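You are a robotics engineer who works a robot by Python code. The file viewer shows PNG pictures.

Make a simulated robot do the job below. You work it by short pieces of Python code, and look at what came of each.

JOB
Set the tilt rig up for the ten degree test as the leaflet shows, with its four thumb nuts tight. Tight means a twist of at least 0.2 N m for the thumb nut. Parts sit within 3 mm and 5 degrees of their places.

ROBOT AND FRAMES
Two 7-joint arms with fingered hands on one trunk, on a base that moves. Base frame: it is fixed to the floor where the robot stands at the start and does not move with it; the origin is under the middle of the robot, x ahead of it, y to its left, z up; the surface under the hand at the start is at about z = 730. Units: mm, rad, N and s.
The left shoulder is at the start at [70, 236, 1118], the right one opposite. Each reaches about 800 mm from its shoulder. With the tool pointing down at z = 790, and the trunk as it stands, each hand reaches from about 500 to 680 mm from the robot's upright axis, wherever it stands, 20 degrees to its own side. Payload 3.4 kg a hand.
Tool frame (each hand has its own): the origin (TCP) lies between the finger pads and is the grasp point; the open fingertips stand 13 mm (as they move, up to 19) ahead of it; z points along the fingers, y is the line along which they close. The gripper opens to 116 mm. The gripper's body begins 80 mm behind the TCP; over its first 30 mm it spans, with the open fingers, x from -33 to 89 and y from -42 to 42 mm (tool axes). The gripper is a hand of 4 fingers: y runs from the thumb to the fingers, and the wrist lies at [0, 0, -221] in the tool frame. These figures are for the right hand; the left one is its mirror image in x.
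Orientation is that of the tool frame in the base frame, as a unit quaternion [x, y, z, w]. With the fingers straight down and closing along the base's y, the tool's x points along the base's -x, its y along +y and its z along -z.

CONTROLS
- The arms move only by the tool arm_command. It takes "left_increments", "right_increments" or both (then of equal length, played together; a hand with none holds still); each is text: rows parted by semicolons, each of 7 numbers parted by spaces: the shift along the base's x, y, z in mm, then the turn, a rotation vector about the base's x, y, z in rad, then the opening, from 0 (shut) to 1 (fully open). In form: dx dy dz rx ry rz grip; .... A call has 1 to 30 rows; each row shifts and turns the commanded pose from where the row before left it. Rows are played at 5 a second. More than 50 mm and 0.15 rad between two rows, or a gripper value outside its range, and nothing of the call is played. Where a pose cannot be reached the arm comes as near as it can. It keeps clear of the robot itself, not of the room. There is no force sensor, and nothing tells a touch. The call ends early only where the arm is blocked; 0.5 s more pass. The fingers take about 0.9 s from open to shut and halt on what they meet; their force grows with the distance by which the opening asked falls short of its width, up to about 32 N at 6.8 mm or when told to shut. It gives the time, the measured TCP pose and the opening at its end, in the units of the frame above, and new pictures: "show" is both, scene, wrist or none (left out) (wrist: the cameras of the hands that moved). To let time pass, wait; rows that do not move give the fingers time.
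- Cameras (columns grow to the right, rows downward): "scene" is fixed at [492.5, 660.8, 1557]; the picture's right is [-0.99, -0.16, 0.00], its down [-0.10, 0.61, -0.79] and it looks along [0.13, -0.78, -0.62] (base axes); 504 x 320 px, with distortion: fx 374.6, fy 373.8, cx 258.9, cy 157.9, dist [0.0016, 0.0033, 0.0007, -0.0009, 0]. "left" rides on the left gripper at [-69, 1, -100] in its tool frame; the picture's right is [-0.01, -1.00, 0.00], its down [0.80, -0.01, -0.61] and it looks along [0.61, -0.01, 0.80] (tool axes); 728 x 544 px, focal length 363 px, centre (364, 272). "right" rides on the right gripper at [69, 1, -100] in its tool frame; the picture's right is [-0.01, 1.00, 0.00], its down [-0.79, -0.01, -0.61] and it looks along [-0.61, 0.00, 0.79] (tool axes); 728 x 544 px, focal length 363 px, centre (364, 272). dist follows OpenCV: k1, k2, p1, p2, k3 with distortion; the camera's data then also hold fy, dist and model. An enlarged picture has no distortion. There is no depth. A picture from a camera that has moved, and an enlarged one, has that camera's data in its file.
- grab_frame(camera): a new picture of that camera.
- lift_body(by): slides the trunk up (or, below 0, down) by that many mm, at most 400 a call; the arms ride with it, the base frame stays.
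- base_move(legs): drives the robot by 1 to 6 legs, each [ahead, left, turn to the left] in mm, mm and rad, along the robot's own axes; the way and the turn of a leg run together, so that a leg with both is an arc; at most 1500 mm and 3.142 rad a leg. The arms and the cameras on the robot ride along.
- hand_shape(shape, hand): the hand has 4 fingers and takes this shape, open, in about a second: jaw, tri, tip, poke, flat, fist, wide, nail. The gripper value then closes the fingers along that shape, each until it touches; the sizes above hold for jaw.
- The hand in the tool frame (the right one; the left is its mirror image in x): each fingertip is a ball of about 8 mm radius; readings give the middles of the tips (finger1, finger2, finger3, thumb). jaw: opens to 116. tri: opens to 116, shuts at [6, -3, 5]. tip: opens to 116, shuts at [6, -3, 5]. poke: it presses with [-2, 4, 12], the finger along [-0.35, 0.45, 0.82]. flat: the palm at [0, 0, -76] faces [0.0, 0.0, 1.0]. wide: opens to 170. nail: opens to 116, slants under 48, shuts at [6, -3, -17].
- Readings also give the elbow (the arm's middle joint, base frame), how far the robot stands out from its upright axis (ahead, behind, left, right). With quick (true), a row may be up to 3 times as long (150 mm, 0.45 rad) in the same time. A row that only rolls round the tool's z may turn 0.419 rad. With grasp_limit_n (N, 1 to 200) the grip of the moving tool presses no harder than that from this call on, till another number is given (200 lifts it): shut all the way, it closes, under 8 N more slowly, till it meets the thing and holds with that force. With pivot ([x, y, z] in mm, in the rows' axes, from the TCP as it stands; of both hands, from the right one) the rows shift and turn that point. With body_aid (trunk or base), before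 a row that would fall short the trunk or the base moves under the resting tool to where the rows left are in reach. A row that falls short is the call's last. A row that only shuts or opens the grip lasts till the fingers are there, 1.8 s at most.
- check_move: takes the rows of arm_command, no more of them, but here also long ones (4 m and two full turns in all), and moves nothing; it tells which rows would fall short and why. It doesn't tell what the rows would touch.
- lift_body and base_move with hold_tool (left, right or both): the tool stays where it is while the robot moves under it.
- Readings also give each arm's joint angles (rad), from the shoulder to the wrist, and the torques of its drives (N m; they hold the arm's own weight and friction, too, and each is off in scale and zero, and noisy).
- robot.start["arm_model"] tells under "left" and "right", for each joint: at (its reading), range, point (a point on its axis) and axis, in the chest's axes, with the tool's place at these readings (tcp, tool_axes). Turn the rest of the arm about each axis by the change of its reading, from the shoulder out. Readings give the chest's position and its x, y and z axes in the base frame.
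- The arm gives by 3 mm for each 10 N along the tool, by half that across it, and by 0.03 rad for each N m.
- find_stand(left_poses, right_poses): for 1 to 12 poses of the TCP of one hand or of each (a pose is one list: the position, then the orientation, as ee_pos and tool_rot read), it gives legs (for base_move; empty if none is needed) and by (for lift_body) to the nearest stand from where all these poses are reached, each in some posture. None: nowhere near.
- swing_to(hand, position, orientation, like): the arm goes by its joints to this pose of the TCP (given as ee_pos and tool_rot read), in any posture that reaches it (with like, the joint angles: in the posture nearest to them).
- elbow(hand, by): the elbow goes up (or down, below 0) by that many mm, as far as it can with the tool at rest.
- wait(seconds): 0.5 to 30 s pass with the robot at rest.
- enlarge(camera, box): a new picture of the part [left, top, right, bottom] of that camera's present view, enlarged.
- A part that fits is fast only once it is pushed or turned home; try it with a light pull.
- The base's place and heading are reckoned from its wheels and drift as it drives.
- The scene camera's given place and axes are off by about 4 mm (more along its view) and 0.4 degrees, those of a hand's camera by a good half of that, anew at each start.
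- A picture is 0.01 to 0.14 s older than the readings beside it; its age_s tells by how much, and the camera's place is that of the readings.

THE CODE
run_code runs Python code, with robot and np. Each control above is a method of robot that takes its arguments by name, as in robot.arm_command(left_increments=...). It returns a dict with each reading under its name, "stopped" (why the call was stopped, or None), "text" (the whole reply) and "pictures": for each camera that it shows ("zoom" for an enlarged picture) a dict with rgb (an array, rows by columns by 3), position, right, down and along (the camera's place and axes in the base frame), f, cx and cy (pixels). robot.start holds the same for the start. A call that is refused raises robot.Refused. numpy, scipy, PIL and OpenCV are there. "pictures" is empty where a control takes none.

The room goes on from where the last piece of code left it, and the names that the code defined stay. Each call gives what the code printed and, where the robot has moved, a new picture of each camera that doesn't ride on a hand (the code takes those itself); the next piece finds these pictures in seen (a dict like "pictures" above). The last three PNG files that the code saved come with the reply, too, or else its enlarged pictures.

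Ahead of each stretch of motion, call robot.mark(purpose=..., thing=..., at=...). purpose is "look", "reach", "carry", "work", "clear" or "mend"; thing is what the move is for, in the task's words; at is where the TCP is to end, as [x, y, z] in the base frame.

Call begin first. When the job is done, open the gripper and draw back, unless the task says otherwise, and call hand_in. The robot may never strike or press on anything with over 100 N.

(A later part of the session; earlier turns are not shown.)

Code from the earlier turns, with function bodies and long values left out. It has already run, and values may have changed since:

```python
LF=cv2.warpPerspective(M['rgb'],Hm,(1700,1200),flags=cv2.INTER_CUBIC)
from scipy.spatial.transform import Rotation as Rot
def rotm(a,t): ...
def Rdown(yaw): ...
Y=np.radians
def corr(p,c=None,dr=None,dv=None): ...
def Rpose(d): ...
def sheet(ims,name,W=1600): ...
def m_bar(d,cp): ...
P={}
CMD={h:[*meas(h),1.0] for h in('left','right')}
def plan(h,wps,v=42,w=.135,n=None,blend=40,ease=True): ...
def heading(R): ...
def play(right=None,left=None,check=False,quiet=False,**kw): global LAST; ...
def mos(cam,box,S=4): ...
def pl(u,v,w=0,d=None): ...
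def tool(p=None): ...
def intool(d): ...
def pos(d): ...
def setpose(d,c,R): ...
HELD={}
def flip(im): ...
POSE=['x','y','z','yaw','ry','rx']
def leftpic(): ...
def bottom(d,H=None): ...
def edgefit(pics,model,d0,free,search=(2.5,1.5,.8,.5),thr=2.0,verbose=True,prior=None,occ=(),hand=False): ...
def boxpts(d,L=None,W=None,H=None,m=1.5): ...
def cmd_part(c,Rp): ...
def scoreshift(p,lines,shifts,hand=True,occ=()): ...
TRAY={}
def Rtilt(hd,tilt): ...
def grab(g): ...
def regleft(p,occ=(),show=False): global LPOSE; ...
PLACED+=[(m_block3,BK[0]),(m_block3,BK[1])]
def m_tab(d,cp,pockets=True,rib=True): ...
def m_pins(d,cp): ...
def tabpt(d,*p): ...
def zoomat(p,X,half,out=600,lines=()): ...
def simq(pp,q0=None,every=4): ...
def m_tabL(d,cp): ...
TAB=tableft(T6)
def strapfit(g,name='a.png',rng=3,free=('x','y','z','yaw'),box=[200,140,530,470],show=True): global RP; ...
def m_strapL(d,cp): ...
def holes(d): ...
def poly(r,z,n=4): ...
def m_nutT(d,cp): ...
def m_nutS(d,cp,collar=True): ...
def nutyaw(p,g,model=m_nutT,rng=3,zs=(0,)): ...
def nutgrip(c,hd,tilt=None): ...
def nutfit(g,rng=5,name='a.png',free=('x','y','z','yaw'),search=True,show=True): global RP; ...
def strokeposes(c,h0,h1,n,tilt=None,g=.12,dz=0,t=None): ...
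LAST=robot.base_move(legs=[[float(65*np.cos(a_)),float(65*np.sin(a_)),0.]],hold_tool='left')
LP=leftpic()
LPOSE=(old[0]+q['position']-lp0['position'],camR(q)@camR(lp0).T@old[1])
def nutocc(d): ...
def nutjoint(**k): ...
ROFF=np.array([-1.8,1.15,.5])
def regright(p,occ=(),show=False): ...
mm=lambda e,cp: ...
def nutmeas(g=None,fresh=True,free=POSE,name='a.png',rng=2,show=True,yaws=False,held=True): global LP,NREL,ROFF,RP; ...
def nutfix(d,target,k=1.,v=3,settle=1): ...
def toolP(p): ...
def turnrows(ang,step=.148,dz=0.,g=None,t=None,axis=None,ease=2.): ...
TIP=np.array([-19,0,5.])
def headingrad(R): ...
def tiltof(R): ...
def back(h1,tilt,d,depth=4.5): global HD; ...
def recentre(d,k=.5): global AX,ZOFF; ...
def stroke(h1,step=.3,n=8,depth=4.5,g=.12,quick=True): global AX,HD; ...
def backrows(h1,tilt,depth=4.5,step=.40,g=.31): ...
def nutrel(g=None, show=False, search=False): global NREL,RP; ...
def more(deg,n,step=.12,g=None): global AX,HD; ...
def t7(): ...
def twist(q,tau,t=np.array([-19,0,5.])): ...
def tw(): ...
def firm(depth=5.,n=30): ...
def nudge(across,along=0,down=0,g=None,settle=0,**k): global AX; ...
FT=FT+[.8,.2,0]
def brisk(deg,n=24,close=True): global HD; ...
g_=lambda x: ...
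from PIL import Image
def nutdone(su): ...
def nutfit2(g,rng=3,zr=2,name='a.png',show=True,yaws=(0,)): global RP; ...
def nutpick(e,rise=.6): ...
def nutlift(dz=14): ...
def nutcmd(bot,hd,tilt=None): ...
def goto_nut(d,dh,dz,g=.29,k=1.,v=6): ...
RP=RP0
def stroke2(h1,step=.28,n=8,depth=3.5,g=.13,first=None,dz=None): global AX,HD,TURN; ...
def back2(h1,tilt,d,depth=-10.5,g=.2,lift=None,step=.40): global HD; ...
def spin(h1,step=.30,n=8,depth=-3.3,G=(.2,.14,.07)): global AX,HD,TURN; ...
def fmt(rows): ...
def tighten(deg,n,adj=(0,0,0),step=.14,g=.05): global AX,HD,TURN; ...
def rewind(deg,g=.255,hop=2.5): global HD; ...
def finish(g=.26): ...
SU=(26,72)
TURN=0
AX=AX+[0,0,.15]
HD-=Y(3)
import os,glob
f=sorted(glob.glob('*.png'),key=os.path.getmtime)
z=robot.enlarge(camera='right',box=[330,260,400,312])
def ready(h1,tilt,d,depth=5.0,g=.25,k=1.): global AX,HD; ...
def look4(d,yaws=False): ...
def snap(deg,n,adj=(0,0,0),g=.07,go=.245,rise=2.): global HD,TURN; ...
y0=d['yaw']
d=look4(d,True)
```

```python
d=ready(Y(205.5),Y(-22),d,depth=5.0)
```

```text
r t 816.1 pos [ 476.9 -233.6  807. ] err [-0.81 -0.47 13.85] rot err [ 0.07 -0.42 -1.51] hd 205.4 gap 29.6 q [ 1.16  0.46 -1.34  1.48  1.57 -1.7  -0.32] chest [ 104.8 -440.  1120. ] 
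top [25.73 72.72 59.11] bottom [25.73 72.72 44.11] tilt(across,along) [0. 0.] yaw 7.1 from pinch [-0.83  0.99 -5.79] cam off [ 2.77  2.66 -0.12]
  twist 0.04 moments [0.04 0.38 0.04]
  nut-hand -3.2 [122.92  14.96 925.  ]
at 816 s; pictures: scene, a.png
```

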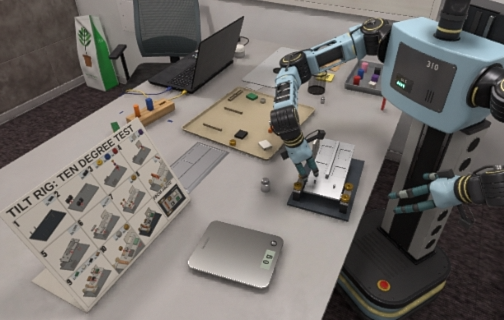

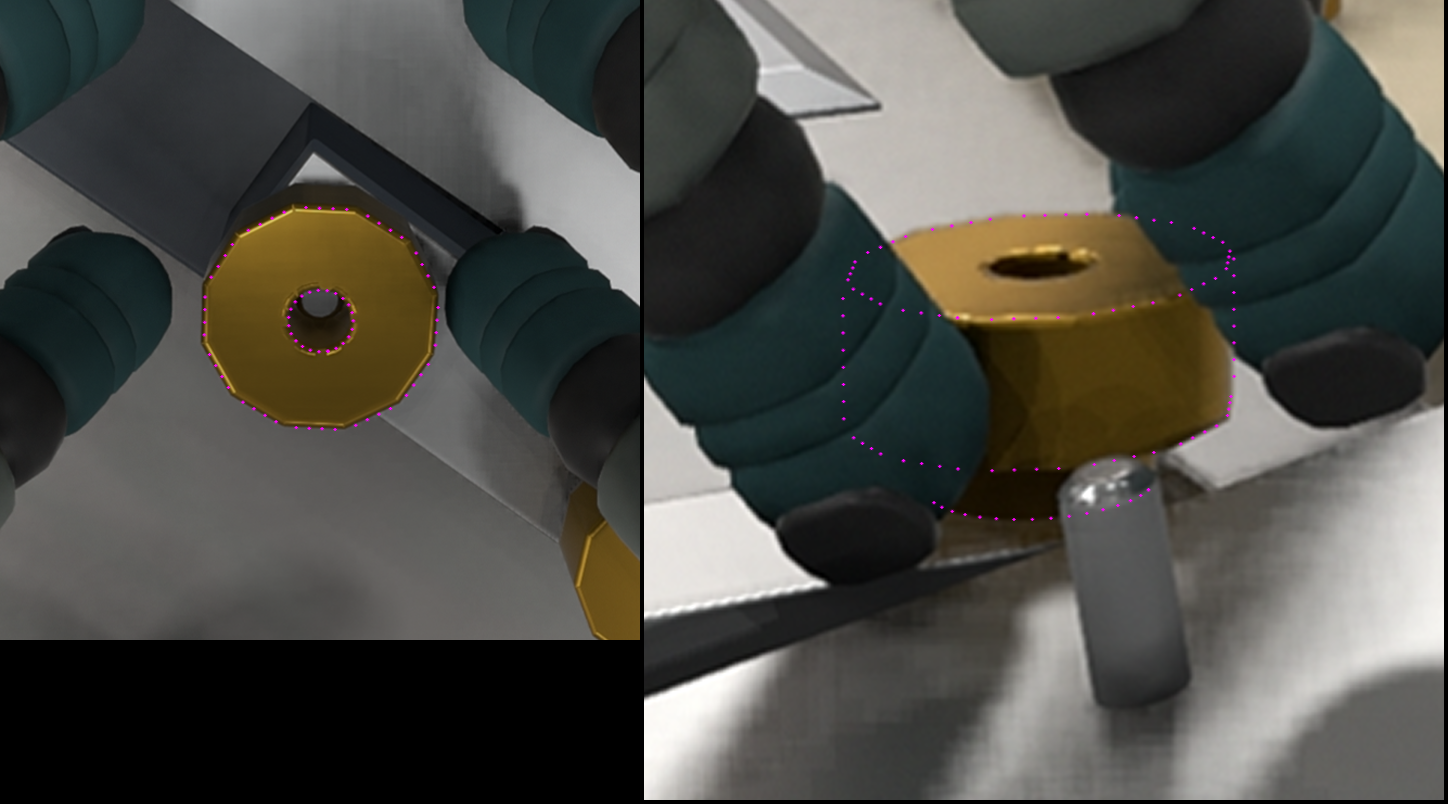

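```python
def snap(deg,n,adj=(0,0,0),g=.0,go=.245,rise=2.):
    global HD,TURN
    c0,R0,g0=CMD['right']; v=Rdown(HD)@np.array(adj,float); ax=c0+R0@TIP+v
    A=[(-.012,1,.21),(-.024,1,.12),(-.036,1,g),(-.048,1,g),(-.08,1,g)]; rest=Y(deg)-.08; m=int(np.ceil(rest/.145)); A+=[(-.08-rest*(k+1)/m,1,g) for k in range(m)]
    rows=[[ax+rotm([0,0,1],a)@(c0+v*k-ax),rotm([0,0,1],a)@R0,gg] for a,k,gg in A]
    play(rows,grasp_limit_n=n); L=LAST; pic=robot.enlarge(camera='right',box=[290,230,440,342])['pictures']['zoom']['rgb']
    c0,R0,_=CMD['right']; play([[c0+[0,0,rise],R0,go]],quiet=True); HD-=Y(deg); TURN+=deg
    T,M=twist(L['right_joint angles'],L['right_joint torques']); print('TWIST %.2f'%T,M,L['right_fingertips']); Image.fromarray(pic).save('b.png')
y0=d['yaw']; snap(28,32,adj=(-.4,.9,-.5)); d=look4(d,True); print('turned (mod 30)',np.degrees(y0-d['yaw'])%30)
```

```text
r t 818.3 pos [ 475.8 -225.8  807.9] err [-0.36 -1.12 14.25] rot err [ 0.33  2.57 -7.36] hd 177.1 gap 4.6 q [ 1.11  0.57 -1.3   1.6   1.57 -1.54  0.14] chest [ 104.6 -441.6 1118.7] 
TWIST 0.02 [-0.34  0.76 -0.01] [[18.3, 5.9, 3.8], [-18.9, 15.6, 3.0], [-18.7, -17.9, 3.2], [19.1, -3.1, 3.3]]
top [25.84 72.82 59.12] bottom [25.84 72.82 44.12] tilt(across,along) [0. 0.] yaw 7.9 from pinch [-0.38 -1.04 -2.44] cam off [-0.9   1.04 -1.06]
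  twist -0.00 moments [0.01 0.34 0.  ]
  nut-hand -4.2 [122.62  14.84 924.95]
turned (mod 30) 29.230092933874147
at 819 s; pictures: scene, b.png, a.png
```

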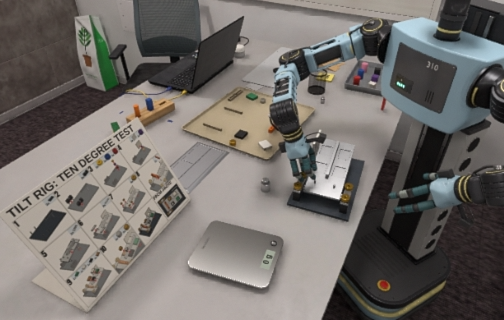

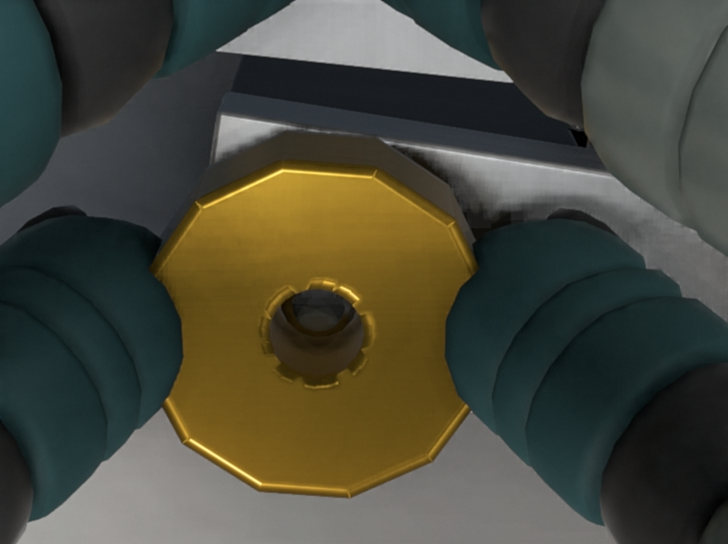

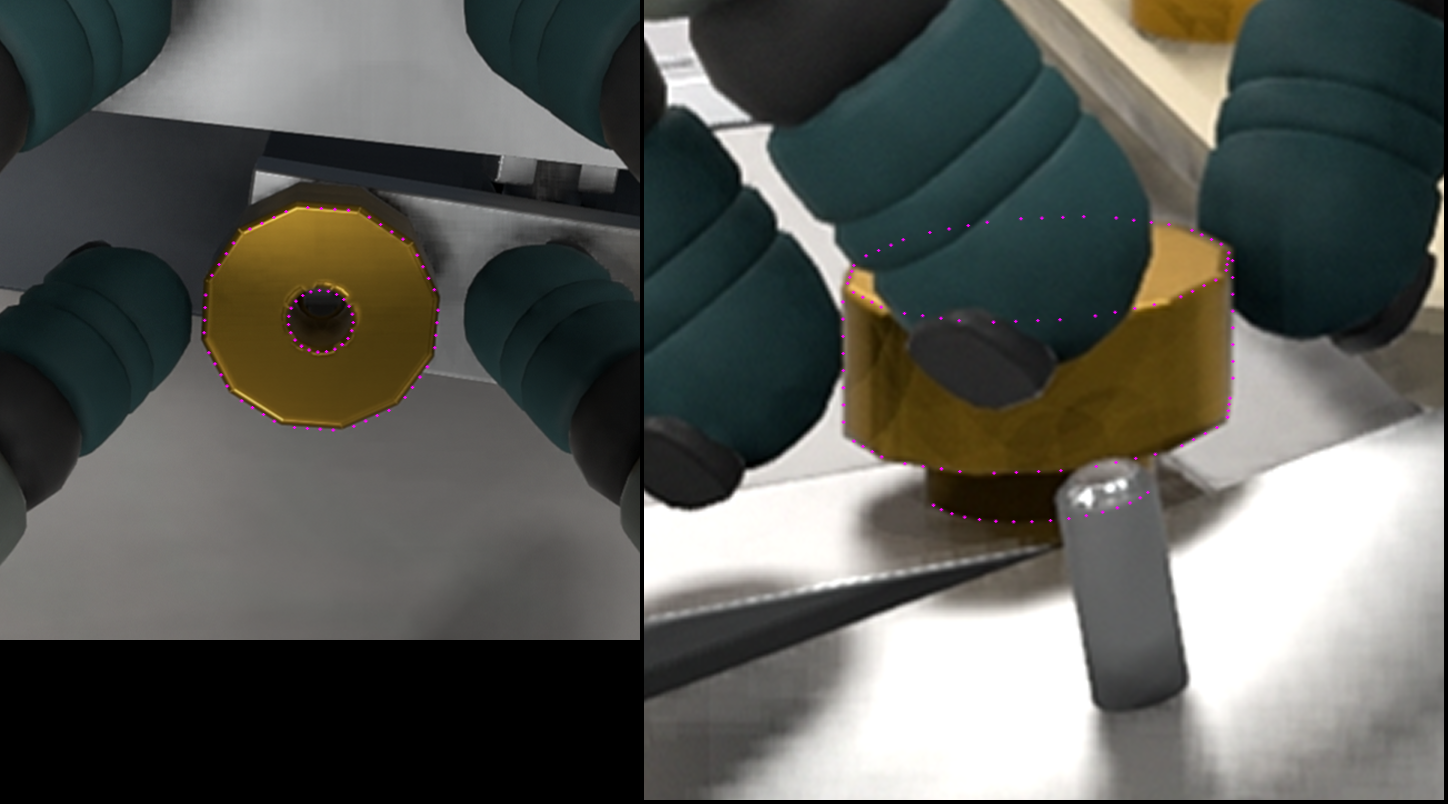

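```python
nutdone((26,72)); CMD['right'][0]=CMD['right'][0]+[-.8,-.4,14.0]
print(LF.shape); H_,W_=LF.shape[:2]
Image.fromarray(LF[int(H_*.36):]).save('a.png') if W_<=1990 else Image.fromarray(LF[int(H_*.36):]).resize((1990,int(H_*.64*1990/W_))).save('a.png')
print({k:P[k] for k in TRAY}); print(TAB)
```

```text
(1200, 1700, 3)
{'green': {'x': 762.1809297052693, 'y': -798.8972532832427, 'z': 744, 'yaw': 0.9572547610391026, 'L': 35.83319275722879, 'W': 43.62583756007354, 'rx': 0, 'ry': 0}, 'cork': {'x': 578.3539221059885, 'y': -558.6673842290892, 'z': 744, 'yaw': 1.2640848152610178, 'L': 35.872630384812076, 'W': 44.03368879688402, 'rx': 0, 'ry': 0}, 'white': {'x': 643.7485319677705, 'y': -442.05643758465766, 'z': 744, 'yaw': 2.271292349361986, 'L': 43.97748974672018, 'W': 35.90458847441209, 'rx': 0, 'ry': 0}, 'black': {'x': 746.3681105676911, 'y': -495.0835363943948, 'z': 744, 'yaw': 1.2732270897705305, 'L': 43.86618899287989, 'W': 34.295743903759686, 'rx': 0, 'ry': 0}, 'orange': {'x': 627.0503991701061, 'y': -575.8160843687247, 'z': 748.2521474468033, 'yaw': 1.2542371040709814, 'hs': 30, 'L': 89.8, 'W': 13.8, 'hr': 3.6661425241880683, 'rx': 0, 'ry': 0}, 'steel': {'x': 707.4246613221815, 'y': -768.3425948273447, 'z': np.float64(746.0021748406465), 'r': 11.384555908696758, 'rx': 0, 'ry': 0, 'yaw': 0}, 'brass': {'x': 765.3460185165882, 'y': -433.5315217635892, 'z': np.float64(747.0612462014308), 'r': 11.639882050229476, 'rx': 0, 'ry': 0, 'yaw': 0}}
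{'x': 406.3439755480971, 'y': -280.21727656180667, 'z': 801.0697147663357, 'yaw': -1.7627686200008374, 'ry': -0.16863820222553427, 'rx': 0.000624688525847421, 'L': 240, 'W': 110, 'pL': 45.54121990181984, 'pW': 37.93808798926653, 'p0': -15, 'p1': 65, 'py': 31, 'r0': -55, 'r1': 100, 'rw': 8.963946642708605, 'rh': 22, 'pinx': -82.2, 'pinh': 14, 'pinr': 3, 'ax': -100, 'az': -12.0, 'ar': 5, 'al': 82.5, 'H': 8, 'pd': 2.8982917183728745, 'fL': 44.96419826381418}
at 819 s; pictures: a.png
```

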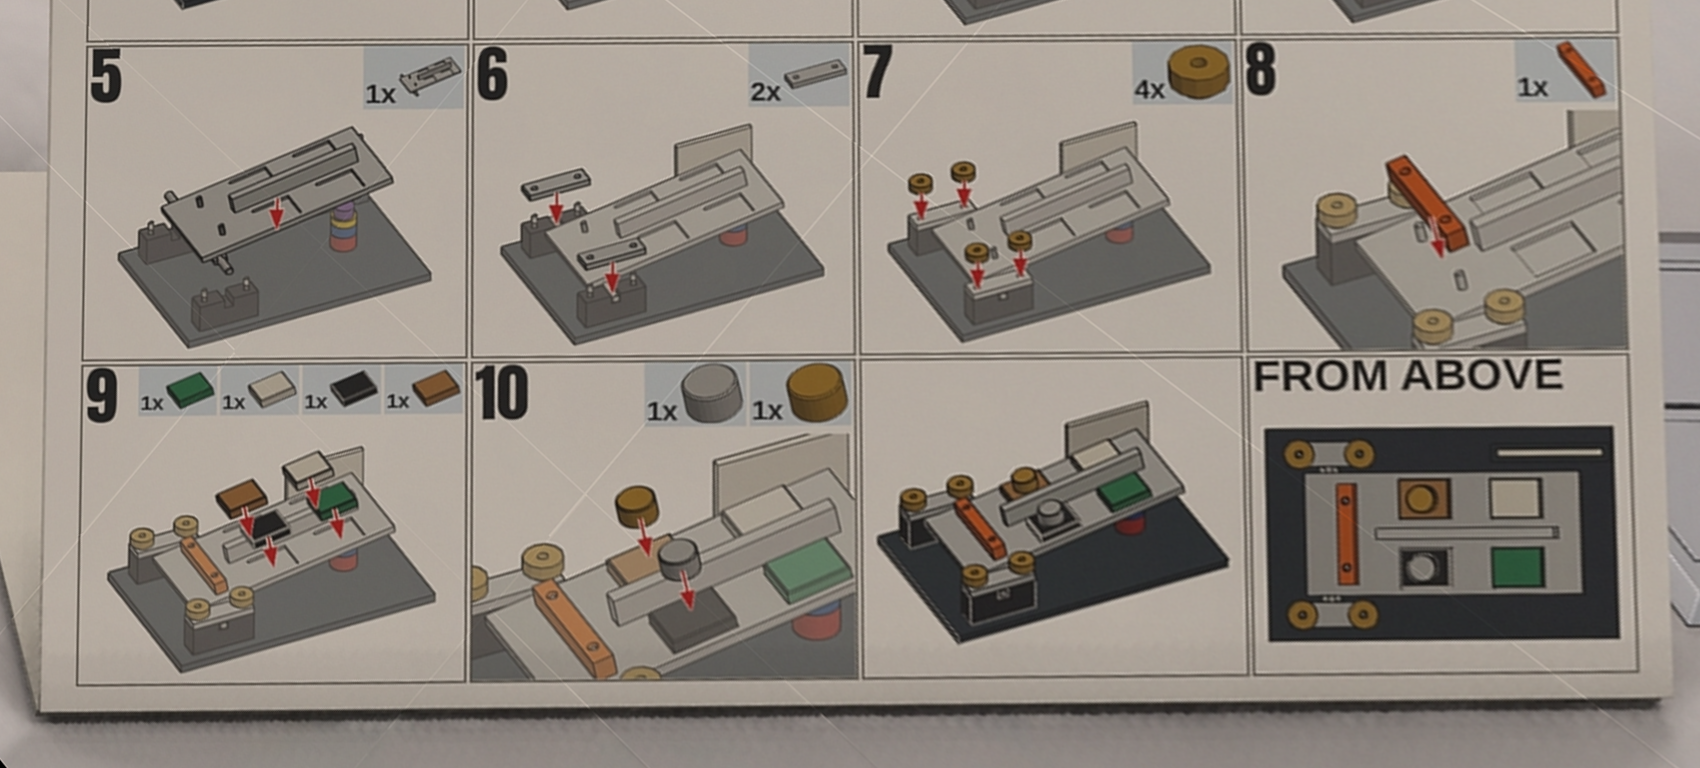

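```python
FC=np.array([1.9,.3,5.3]); BAR=dict(P['orange'],H=15)
c0,R0,g0=CMD['right']; RH=Rdown(Y(251.9)); cH=pos(BAR)+[0,0,16+5]
wps=[(c0+[0,0,20],R0,.26),(c0+[28,-22,48],Rtilt(Y(188),Y(-19)),.26),(np.array([585,-370,850.]),Rtilt(Y(218),Y(-9)),.24),(cH+[-3,12,32],RH,.2),(cH,RH,.18)]
pp=plan('right',wps,blend=22); simq(pp)
if play(pp,check=True):
    robot.mark(purpose='reach',thing='orange bar',at=(cH-[0,0,21]).round().tolist())
    play(pp+[pp[-1]])
    d=strapfit(dict(BAR,z=749.5),rng=4.5,box=[230,110,500,480]); print('from pinch',intool(d)-FC,pos(d))
```

```text
0 [ 477. -226.  827.] hd 178 [ 1.14  0.58 -1.28  1.61  1.6  -1.57  0.13] 0.000
4 [ 549. -315.  853.] hd 205 [ 1.21  0.84 -1.28  1.78  1.56 -1.72 -0.4 ] 0.000
8 [ 600. -446.  831.] hd 231 [ 1.11  1.33 -1.29  2.05  1.46 -1.55 -1.07] 0.000
12 [ 626. -571.  781.] hd 252 [ 0.97  1.74 -1.42  2.08  1.43 -1.14 -1.75] 0.000
13 [ 627. -576.  769.] hd 252 [ 0.95  1.73 -1.44  2.06  1.42 -1.1  -1.76] 0.000
14 rows: every row is in reach
right 
r t 823.3 pos [ 626.  -577.3  769.8] err [-1.05 -1.48  0.55] rot err [-1.62 -1.17 -2.3 ] hd 251.8 gap 21.1 q [ 0.94  1.75 -1.43  2.09  1.41 -1.11 -1.74] chest [ 104.3 -443.4 1117. ] 
{'x': 628.2, 'y': -578.62, 'z': 749.32, 'yaw': 1.2561} n 108 in 105 med 0.056
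in tool [-0.46 -0.95 21.  ] [  -4.21    4.1  3136.83] [[18.5, 17.2, 4.4], [-19.3, 18.8, 5.8], [-18.4, -17.8, 4.4], [19.4, -19.5, 5.4]]
from pinch [-2.36 -1.25 15.7 ] [ 628.2  -578.62  749.32]
at 823 s; pictures: scene, a.png
```

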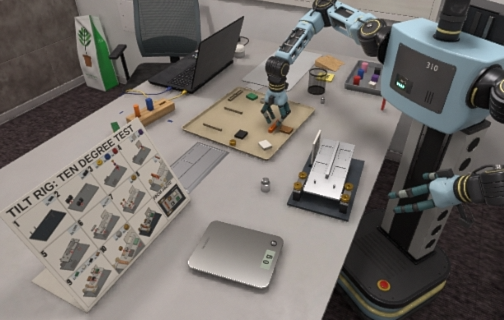

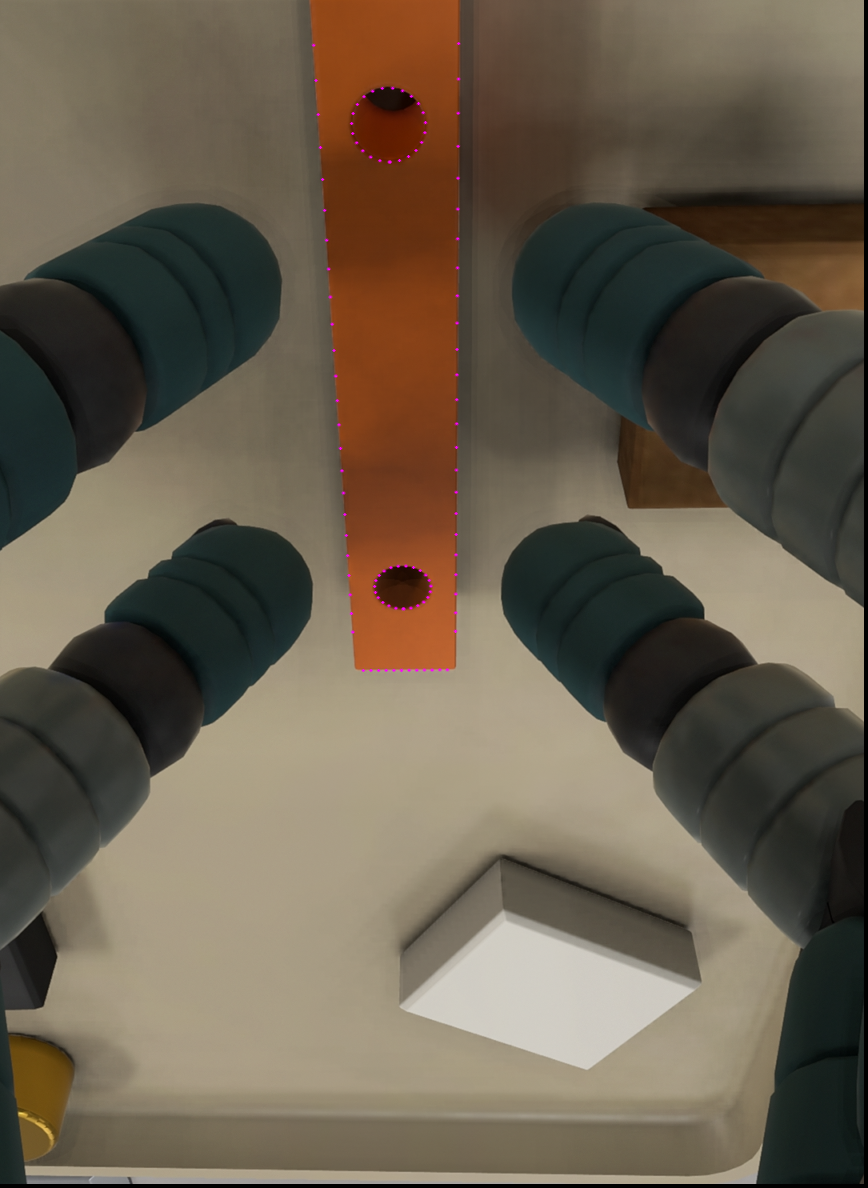

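```python
c0,R0,g0=CMD['right']; e=R0@(intool(d)-FC); c1=c0+[e[0],e[1],0]*np.array([.9,1,1])
play(plan('right',[(c1-[0,0,8],R0,.175),(c1-[0,0,20.6],R0,.175)],v=6,blend=2,ease=False))
d=strapfit(d,rng=2.5,box=[230,110,500,480]); print('from pinch',intool(d)-FC,pos(d))
```

```text
r t 824.7 pos [ 628.  -574.4  747.5] err [-0.78 -0.44 -1.15] rot err [-3.24 -2.35 -5.09] hd 251.6 gap 20.0 q [ 0.91  1.69 -1.45  2.04  1.38 -1.07 -1.73] chest [ 104.3 -443.4 1117. ] 
{'x': 626.73, 'y': -578.74, 'z': 749.59, 'yaw': 1.255} n 108 in 104 med 0.061
in tool [4.12 0.91 0.5 ] [  -2.67    3.39 3136.42] [[18.5, 17.2, 4.4], [-19.3, 18.8, 5.8], [-18.4, -17.8, 4.4], [19.5, -18.2, 4.5]]
from pinch [ 2.22  0.61 -4.8 ] [ 626.73 -578.74  749.59]
at 825 s; pictures: scene, a.png
```

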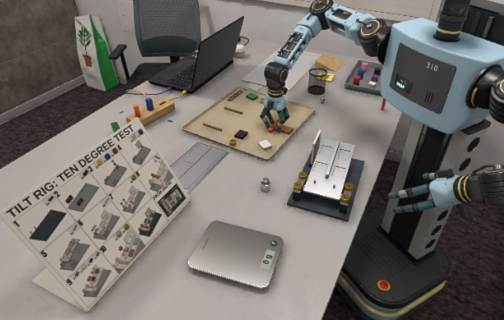

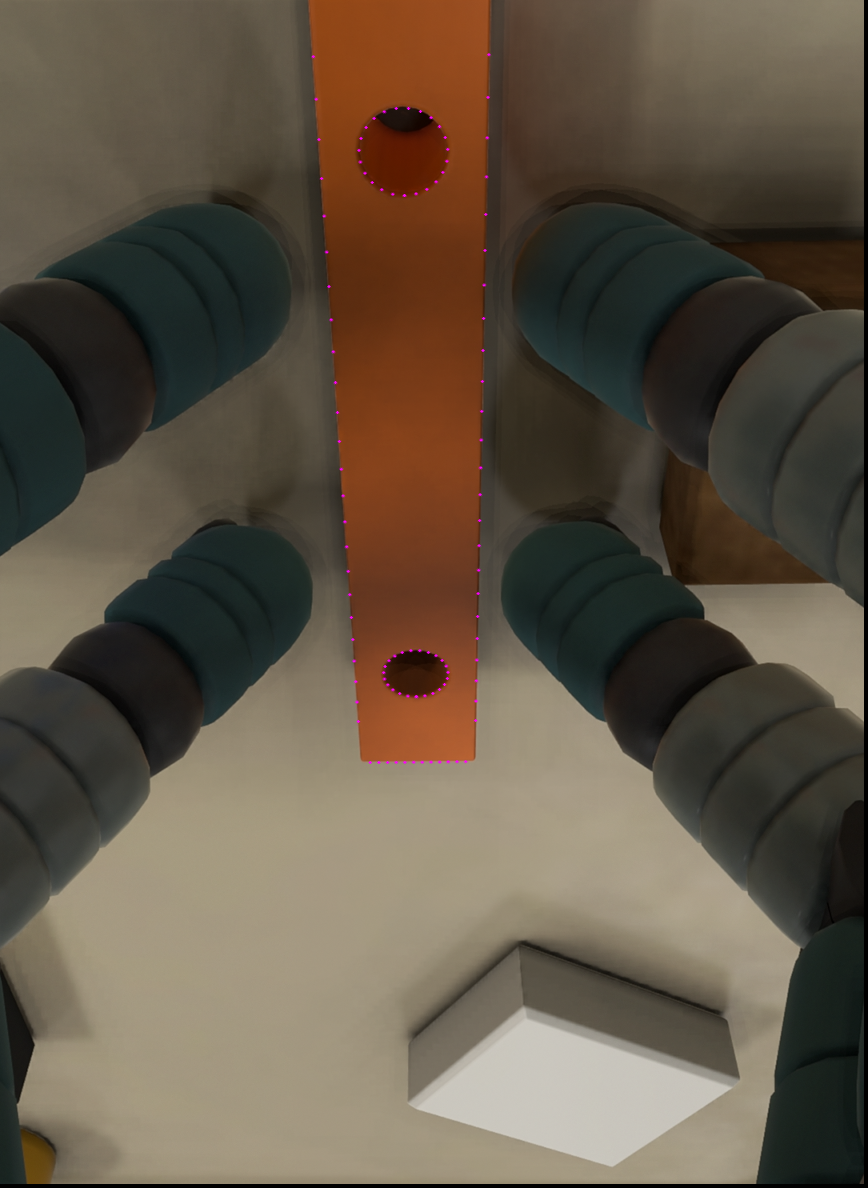

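```python
c0,R0,g0=CMD['right']; s=R0@[1.6,.5,.5]
play([[c0+s*.6,R0,.14],[c0+s,R0,.09],[c0+s,R0,.03]],grasp_limit_n=10); print(LAST['right_fingertips'])
RT=Rpose(TAB); 
robot.mark(purpose='carry',thing='orange bar',at=tabpt(TAB,-82.2,0,15).round().tolist())
nutlift(18); d=strapfit(dict(d,z=d['z']+18),rng=2.5,box=[230,110,500,480],free=POSE); print('from pinch',intool(d)-FC); grab(d)
```

```text
r t 825.8 pos [ 628.5 -574.5  748.7] err [0.69 0.83 0.55] rot err [-3.24 -2.35 -5.09] hd 251.6 gap 16.3 q [ 0.91  1.7  -1.45  2.04  1.38 -1.06 -1.73] chest [ 104.4 -443.4 1117. ] 
[[18.6, 11.8, 2.4], [-19.8, 12.1, 3.0], [-18.9, -12.8, 2.6], [19.3, -12.4, 3.4]]
r t 827.0 pos [ 626.9 -573.9  768.2] err [-0.91  1.43  2.05] rot err [-3.24 -2.35 -5.09] hd 251.6 gap 16.3 q [ 0.93  1.73 -1.42  2.08  1.41 -1.11 -1.74] chest [ 104.3 -443.4 1117. ] 
{'x': 626.39, 'y': -580.89, 'z': 768.24, 'yaw': 1.2503, 'ry': 0.008, 'rx': -0.0044} n 102 in 98 med 0.029
in tool [ 4.57 -0.48 -1.51] [   -8.32     2.42 -3141.29] [[18.6, 11.8, 2.4], [-19.8, 12.1, 3.0], [-18.9, -12.8, 2.6], [19.3, -12.4, 3.4]]
from pinch [ 2.67 -0.78 -6.81]
at 827 s; pictures: scene, a.png
```

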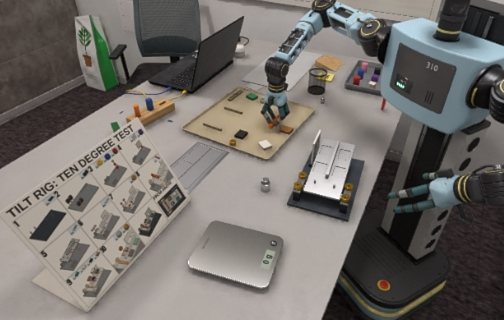

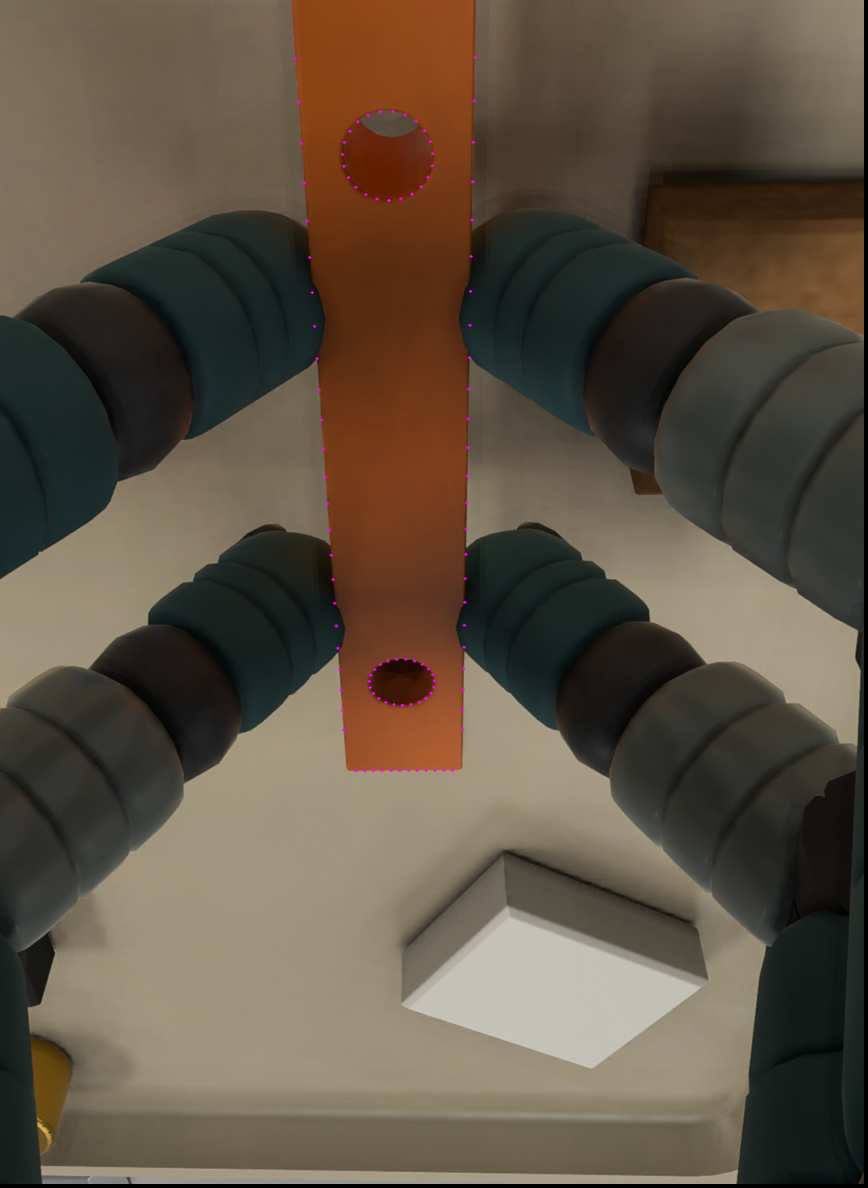

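```python
TRAY.pop('orange',None)
RB=RT@rotm([0,0,1],np.pi/2); POFF=np.array([1.0,-1.5,0.])
c0,R0,g0=CMD['right']; cH,RH=cmd_part(tabpt(TAB,-82.2,0,15+14+7)+POFF,RB); print(cH,heading(RH)); nT=RT[:,2]
wps=[(c0+[-2,8,36],R0,g0),(np.array([585,-385,858.]),Rdown(Y(218)),g0),(np.array([490,-245,860.]),Rdown(Y(182))@rotm([1,0,0],0),g0),(cH+nT*18,RH,g0),(cH,RH,g0)]
pp=plan('right',wps,blend=22,v=38); simq(pp)
def tabc(X): return RT.T@(np.array(X)-pos(TAB))
def partmeas(g,rmodel,lmodel,occ,rng=2.4,free=POSE,name='a.png',held=True,half=55,useL=True,zr=None,prior=dict(rx=.03,ry=.03,yaw=.03)):
    global RP,LP,ROFF
    RP=mos('right',[0,0,728,500],3); LP=leftpic(); RP.pop('dv',None)
    if g is None:
        p_,R_=toolP(RP); g=setpose(HELD['d'],p_+R_@HELD['t']+ROFF,R_@HELD['Rc'])
    dv=regright(RP,[occ(g)])
    if held: g=setpose(g,pos(g)+dv[:3]-ROFF,Rpose(g))
    ROFF=.5*ROFF+.5*dv[:3]; regleft(LP,occ=[occ(g)]); cr=corr(RP)['position']; cl=corr(LP)['position']; zr=rng if zr is None else zr
    G=np.array([[a,b_,c_] for a in np.arange(-rng,rng+.01,.4) for b_ in np.arange(-rng,rng+.01,.4) for c_ in np.arange(-zr,zr+.01,.4)])
    s=scoreshift(RP,rmodel(g,cr),G)+(scoreshift(LP,lmodel(g,cl),G) if useL else 0); g=setpose(g,pos(g)+G[s.argmax()],Rpose(g))
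    mm=lambda e,cp: rmodel(e,cp) if np.linalg.norm(cp-cr)<1 else lmodel(e,cp)
    d=edgefit([RP,LP] if useL else [RP],mm,g,free,thr=1,search=(.8,.6,.4),hand=True,verbose=False,prior=prior)
    p_,R_=toolP(RP); t=R_.T@(pos(d)-p_)
    if held: HELD.update(t=t,Rc=R_.T@Rpose(d))
    e=Rot.from_matrix(RT.T@Rpose(d)).as_euler('ZYX'); e[0]=(e[0]+np.pi/4)%(np.pi/2)-np.pi/4; zn=RT.T@Rpose(d)[:,2]
    print('top',tabc(pos(d)),'bottom',tabc(bottom(d)),'yaw %.1f mrad'%(e[0]*1e3),'lean(x,y)',zn[:2]*1e3,'in tool',t,'cam off',dv[:3])
    sheet([zoomat(RP,pos(d),half,900,rmodel(d,cr))['rgb'],flip(zoomat(LP,pos(d)-[0,0,8],half,1000,lmodel(d,cl))['rgb'])],name,1990)
    return d
p_,R_=tool(); HELD['Rc']=R_.T@Rpose(d)
if play(pp,check=True):
    play(pp+[pp[-1]]); d=partmeas(None,m_bar,m_strapL,boxpts,rng=3.2)
```

```text
[ 428.48 -196.87  821.23] 169.34188500567927
0 [ 627. -572.  783.] hd 252 [ 0.95  1.74 -1.39  2.09  1.44 -1.15 -1.75] 0.000
4 [ 599. -446.  839.] hd 229 [ 1.07  1.4  -1.23  2.14  1.42 -1.49 -1.01] 0.000
8 [ 539. -318.  859.] hd 201 [ 1.16  0.9  -1.23  2.03  1.35 -1.69 -0.17] 0.000
12 [ 446. -208.  845.] hd 173 [ 1.2   0.34 -1.32  1.69  1.3  -1.83  0.53] 0.000
14 [ 428. -197.  821.] hd 169 [ 1.18  0.25 -1.36  1.59  1.28 -1.82  0.6 ] 0.000
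15 rows: every row is in reach
right 
r t 831.2 pos [ 426.9 -195.1  822.4] err [-1.58  1.77  1.17] rot err [ 1.9  -1.78 -0.18] hd 169.3 gap 16.3 q [ 1.26  0.26 -1.46  1.59  1.36 -1.74  0.63] chest [ 103.8 -440.4 1118.3] 
top [-84.39   0.92  36.27] bottom [-84.46   1.18  21.27] yaw 9.1 mrad lean(x,y) [  4.62 -17.28] in tool [ 4.16 -0.47 -0.87] cam off [ 0.19  1.57 -0.76]
at 831 s; pictures: scene, a.png
```

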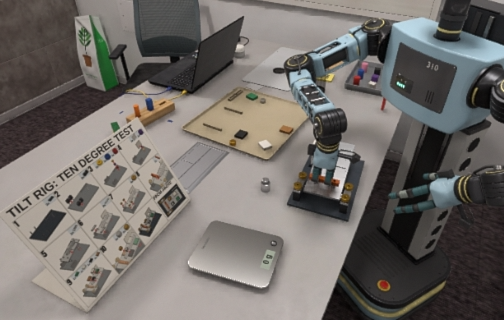

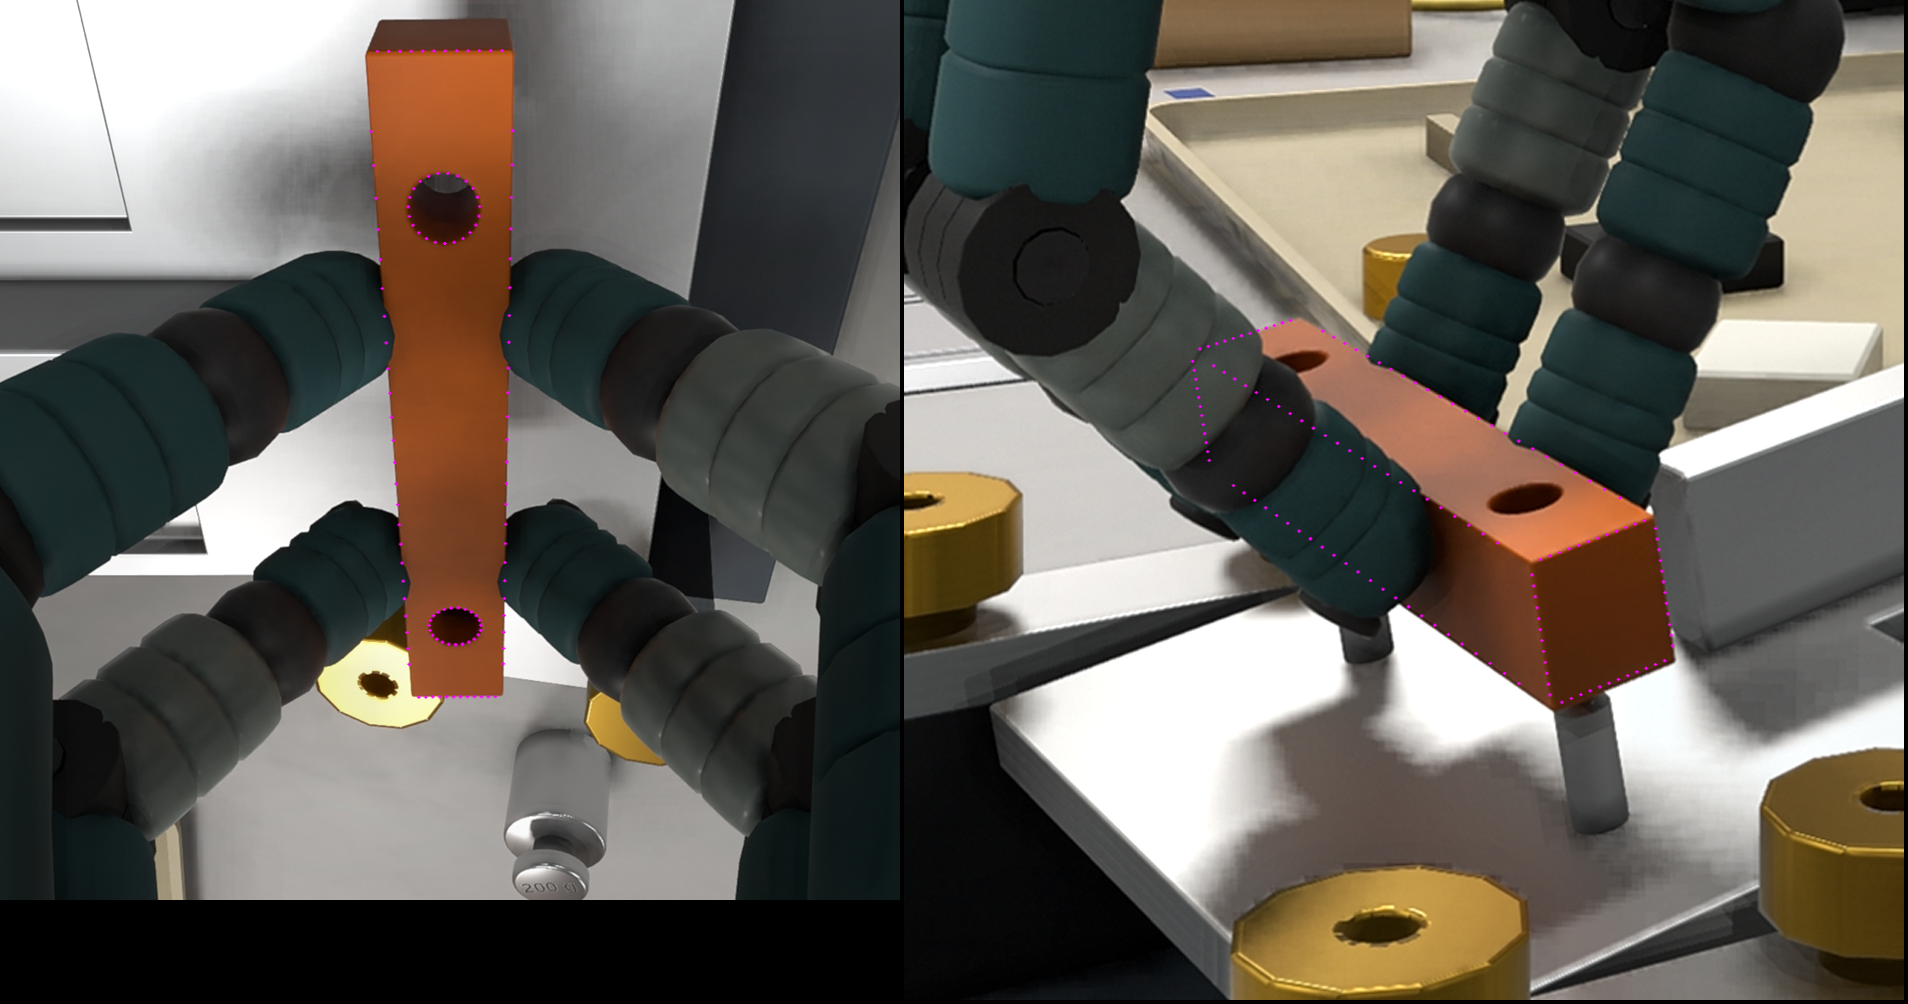

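```python
print([m.__name__ for m,_ in PLACED])
cr=corr(RP)['position']
RP['occ']=[boxpts(d)]; LP['occ']=[boxpts(d)]
def m_t2(e,cp): return m_tab(e,cp) if np.linalg.norm(cp-cr)<1 else m_tabL(e,cp)+m_pins(e,cp)
T2=edgefit([RP,LP],m_t2,TAB,['x','y','z','yaw'],thr=1,search=(.8,.5,.4),hand=True,occ=[boxpts(d)],prior=dict(x=1,y=1,z=1,yaw=.004)); print(tabc(pos(T2)),(T2['yaw']-TAB['yaw'])*1e3)
def partfix(d,target,k=1.,kr=1.,v=3,settle=0,Rt=None):
    # bring the part's bottom centre to target (TAB coordinates) and square it with the table
    Rd=Rpose(d); a=Rot.from_matrix(RT.T@Rd).as_euler('ZYX')[0]; Rg=RT@rotm([0,0,1],np.round(a/(np.pi/2))*np.pi/2); rv=Rot.from_matrix(Rg@Rd.T).as_rotvec()*kr; dR=Rot.from_rotvec(rv).as_matrix()
    p_,R_=toolP(RP); b_=bottom(d); e=np.array(target,float)-tabc(b_); e[:2]*=k; c0,R0,g0=CMD['right']
    c=c0+RT@e+dR@(p_-b_)-(p_-b_); n=max(2,int(np.ceil(abs(e[2])/v)),int(np.ceil(np.linalg.norm(e[:2])/1.5))); rows=[]
    for i in range(1,n+1):
        s=min(1,i/max(1,n-1)); rows.append([c0+(c-c0-RT[:,2]*e[2])*s+RT[:,2]*e[2]*i/n,Rot.from_rotvec(rv*s).as_matrix()@R0,g0])
    play(rows+[rows[-1]]*settle)
sh=tabc(pos(T2))
if np.abs(sh).max()<1:
    partfix(d,[-82.2+sh[0],sh[1],16.2],k=.9,kr=.8,v=2); d=partmeas(None,m_bar,m_strapL,boxpts,rng=2)
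```

```text
['m_block3', 'm_block3', 'm_cardL', 'm_tabL', 'm_strap', 'm_strap']
{'x': 406.6, 'y': -280.48, 'z': 800.83, 'yaw': -1.7613} n 716 in 513 med 0.113
[ 0.17  0.3  -0.27] 1.4247837252703288
r t 832.2 pos [ 428.  -197.9  817.2] err [0.67 1.79 0.66] rot err [-3.63  0.67 -7.95] hd 168.3 gap 16.0 q [ 1.25  0.27 -1.46  1.59  1.36 -1.74  0.64] chest [ 103.8 -440.4 1118.3] 
top [-81.53   1.39  31.13] bottom [-81.47   1.36  16.13] yaw -7.0 mrad lean(x,y) [-4.3  2.1] in tool [ 4.17 -0.43 -0.89] cam off [ 0.24  2.26 -0.51]
at 832 s; pictures: scene, a.png
```

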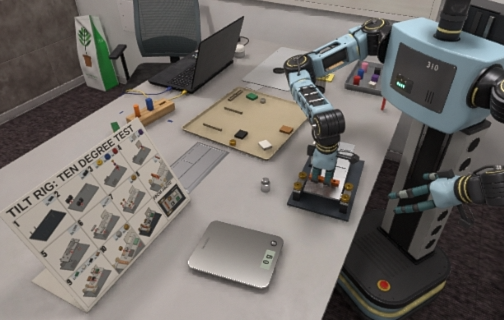

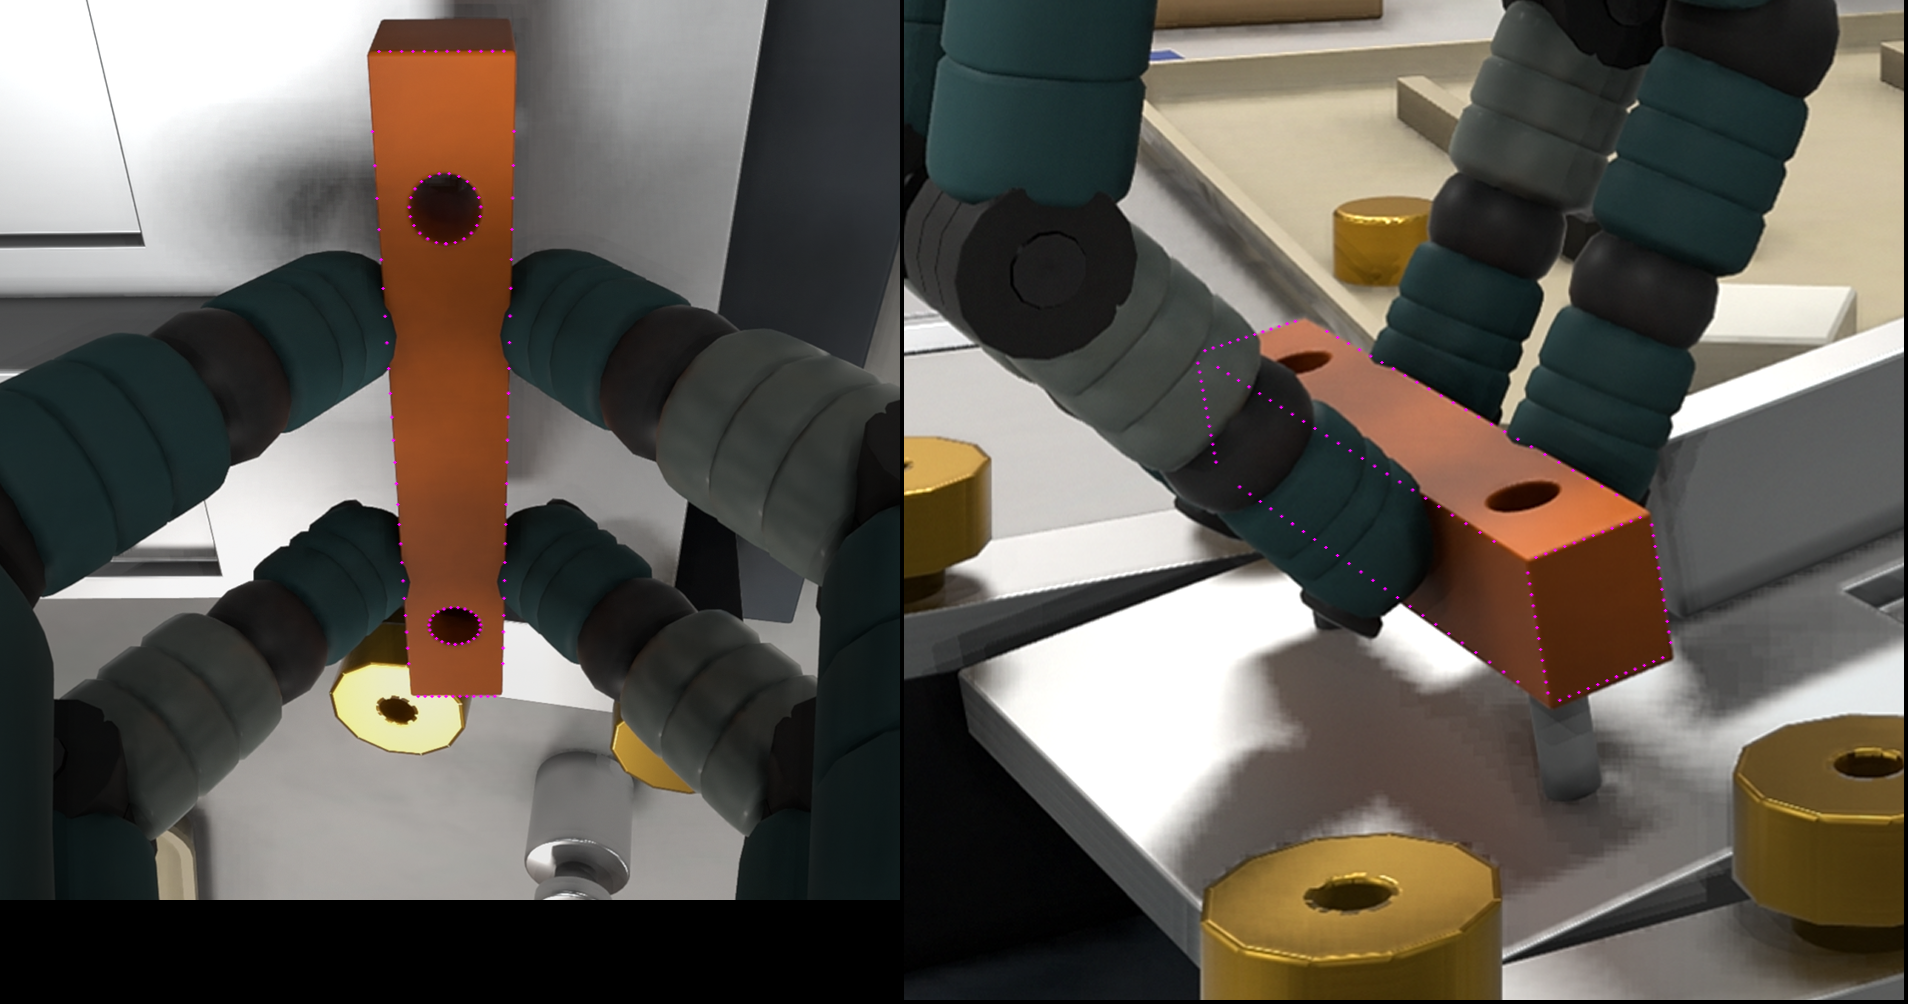

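```python
def tmove(steps,**k):
    c0,R0,g0=CMD['right']; return play([[c0+RT@np.array(s[:3],float),R0,s[3] if len(s)>3 else g0] for s in steps],**k)
tmove([(-.5,-1.1,-.6),(-.5,-1.1,-1.8),(-.5,-1.1,-3.2),(-.5,-1.1,-4.7),(-.5,-1.1,-6.2)]); d=partmeas(None,m_bar,m_strapL,boxpts,rng=2.4); print(LAST['right_joint torques'])
```

```text
r t 833.5 pos [ 426.8 -198.2  812.8] err [0.65 1.82 2.46] rot err [-1.8  -1.18 -3.84] hd 168.6 gap 14.9 q [ 1.24  0.27 -1.46  1.6   1.35 -1.73  0.64] chest [ 103.6 -440.2 1119.4] 
top [-81.29   0.37  28.97] bottom [-81.56   0.44  13.97] yaw -2.6 mrad lean(x,y) [18.19 -4.31] in tool [ 4.24 -0.16 -1.39] cam off [-0.17  3.01  0.99]
[8.77, -0.38, 3.67, 1.29, -0.06, -0.35, 0.09]
at 834 s; pictures: scene, a.png
```

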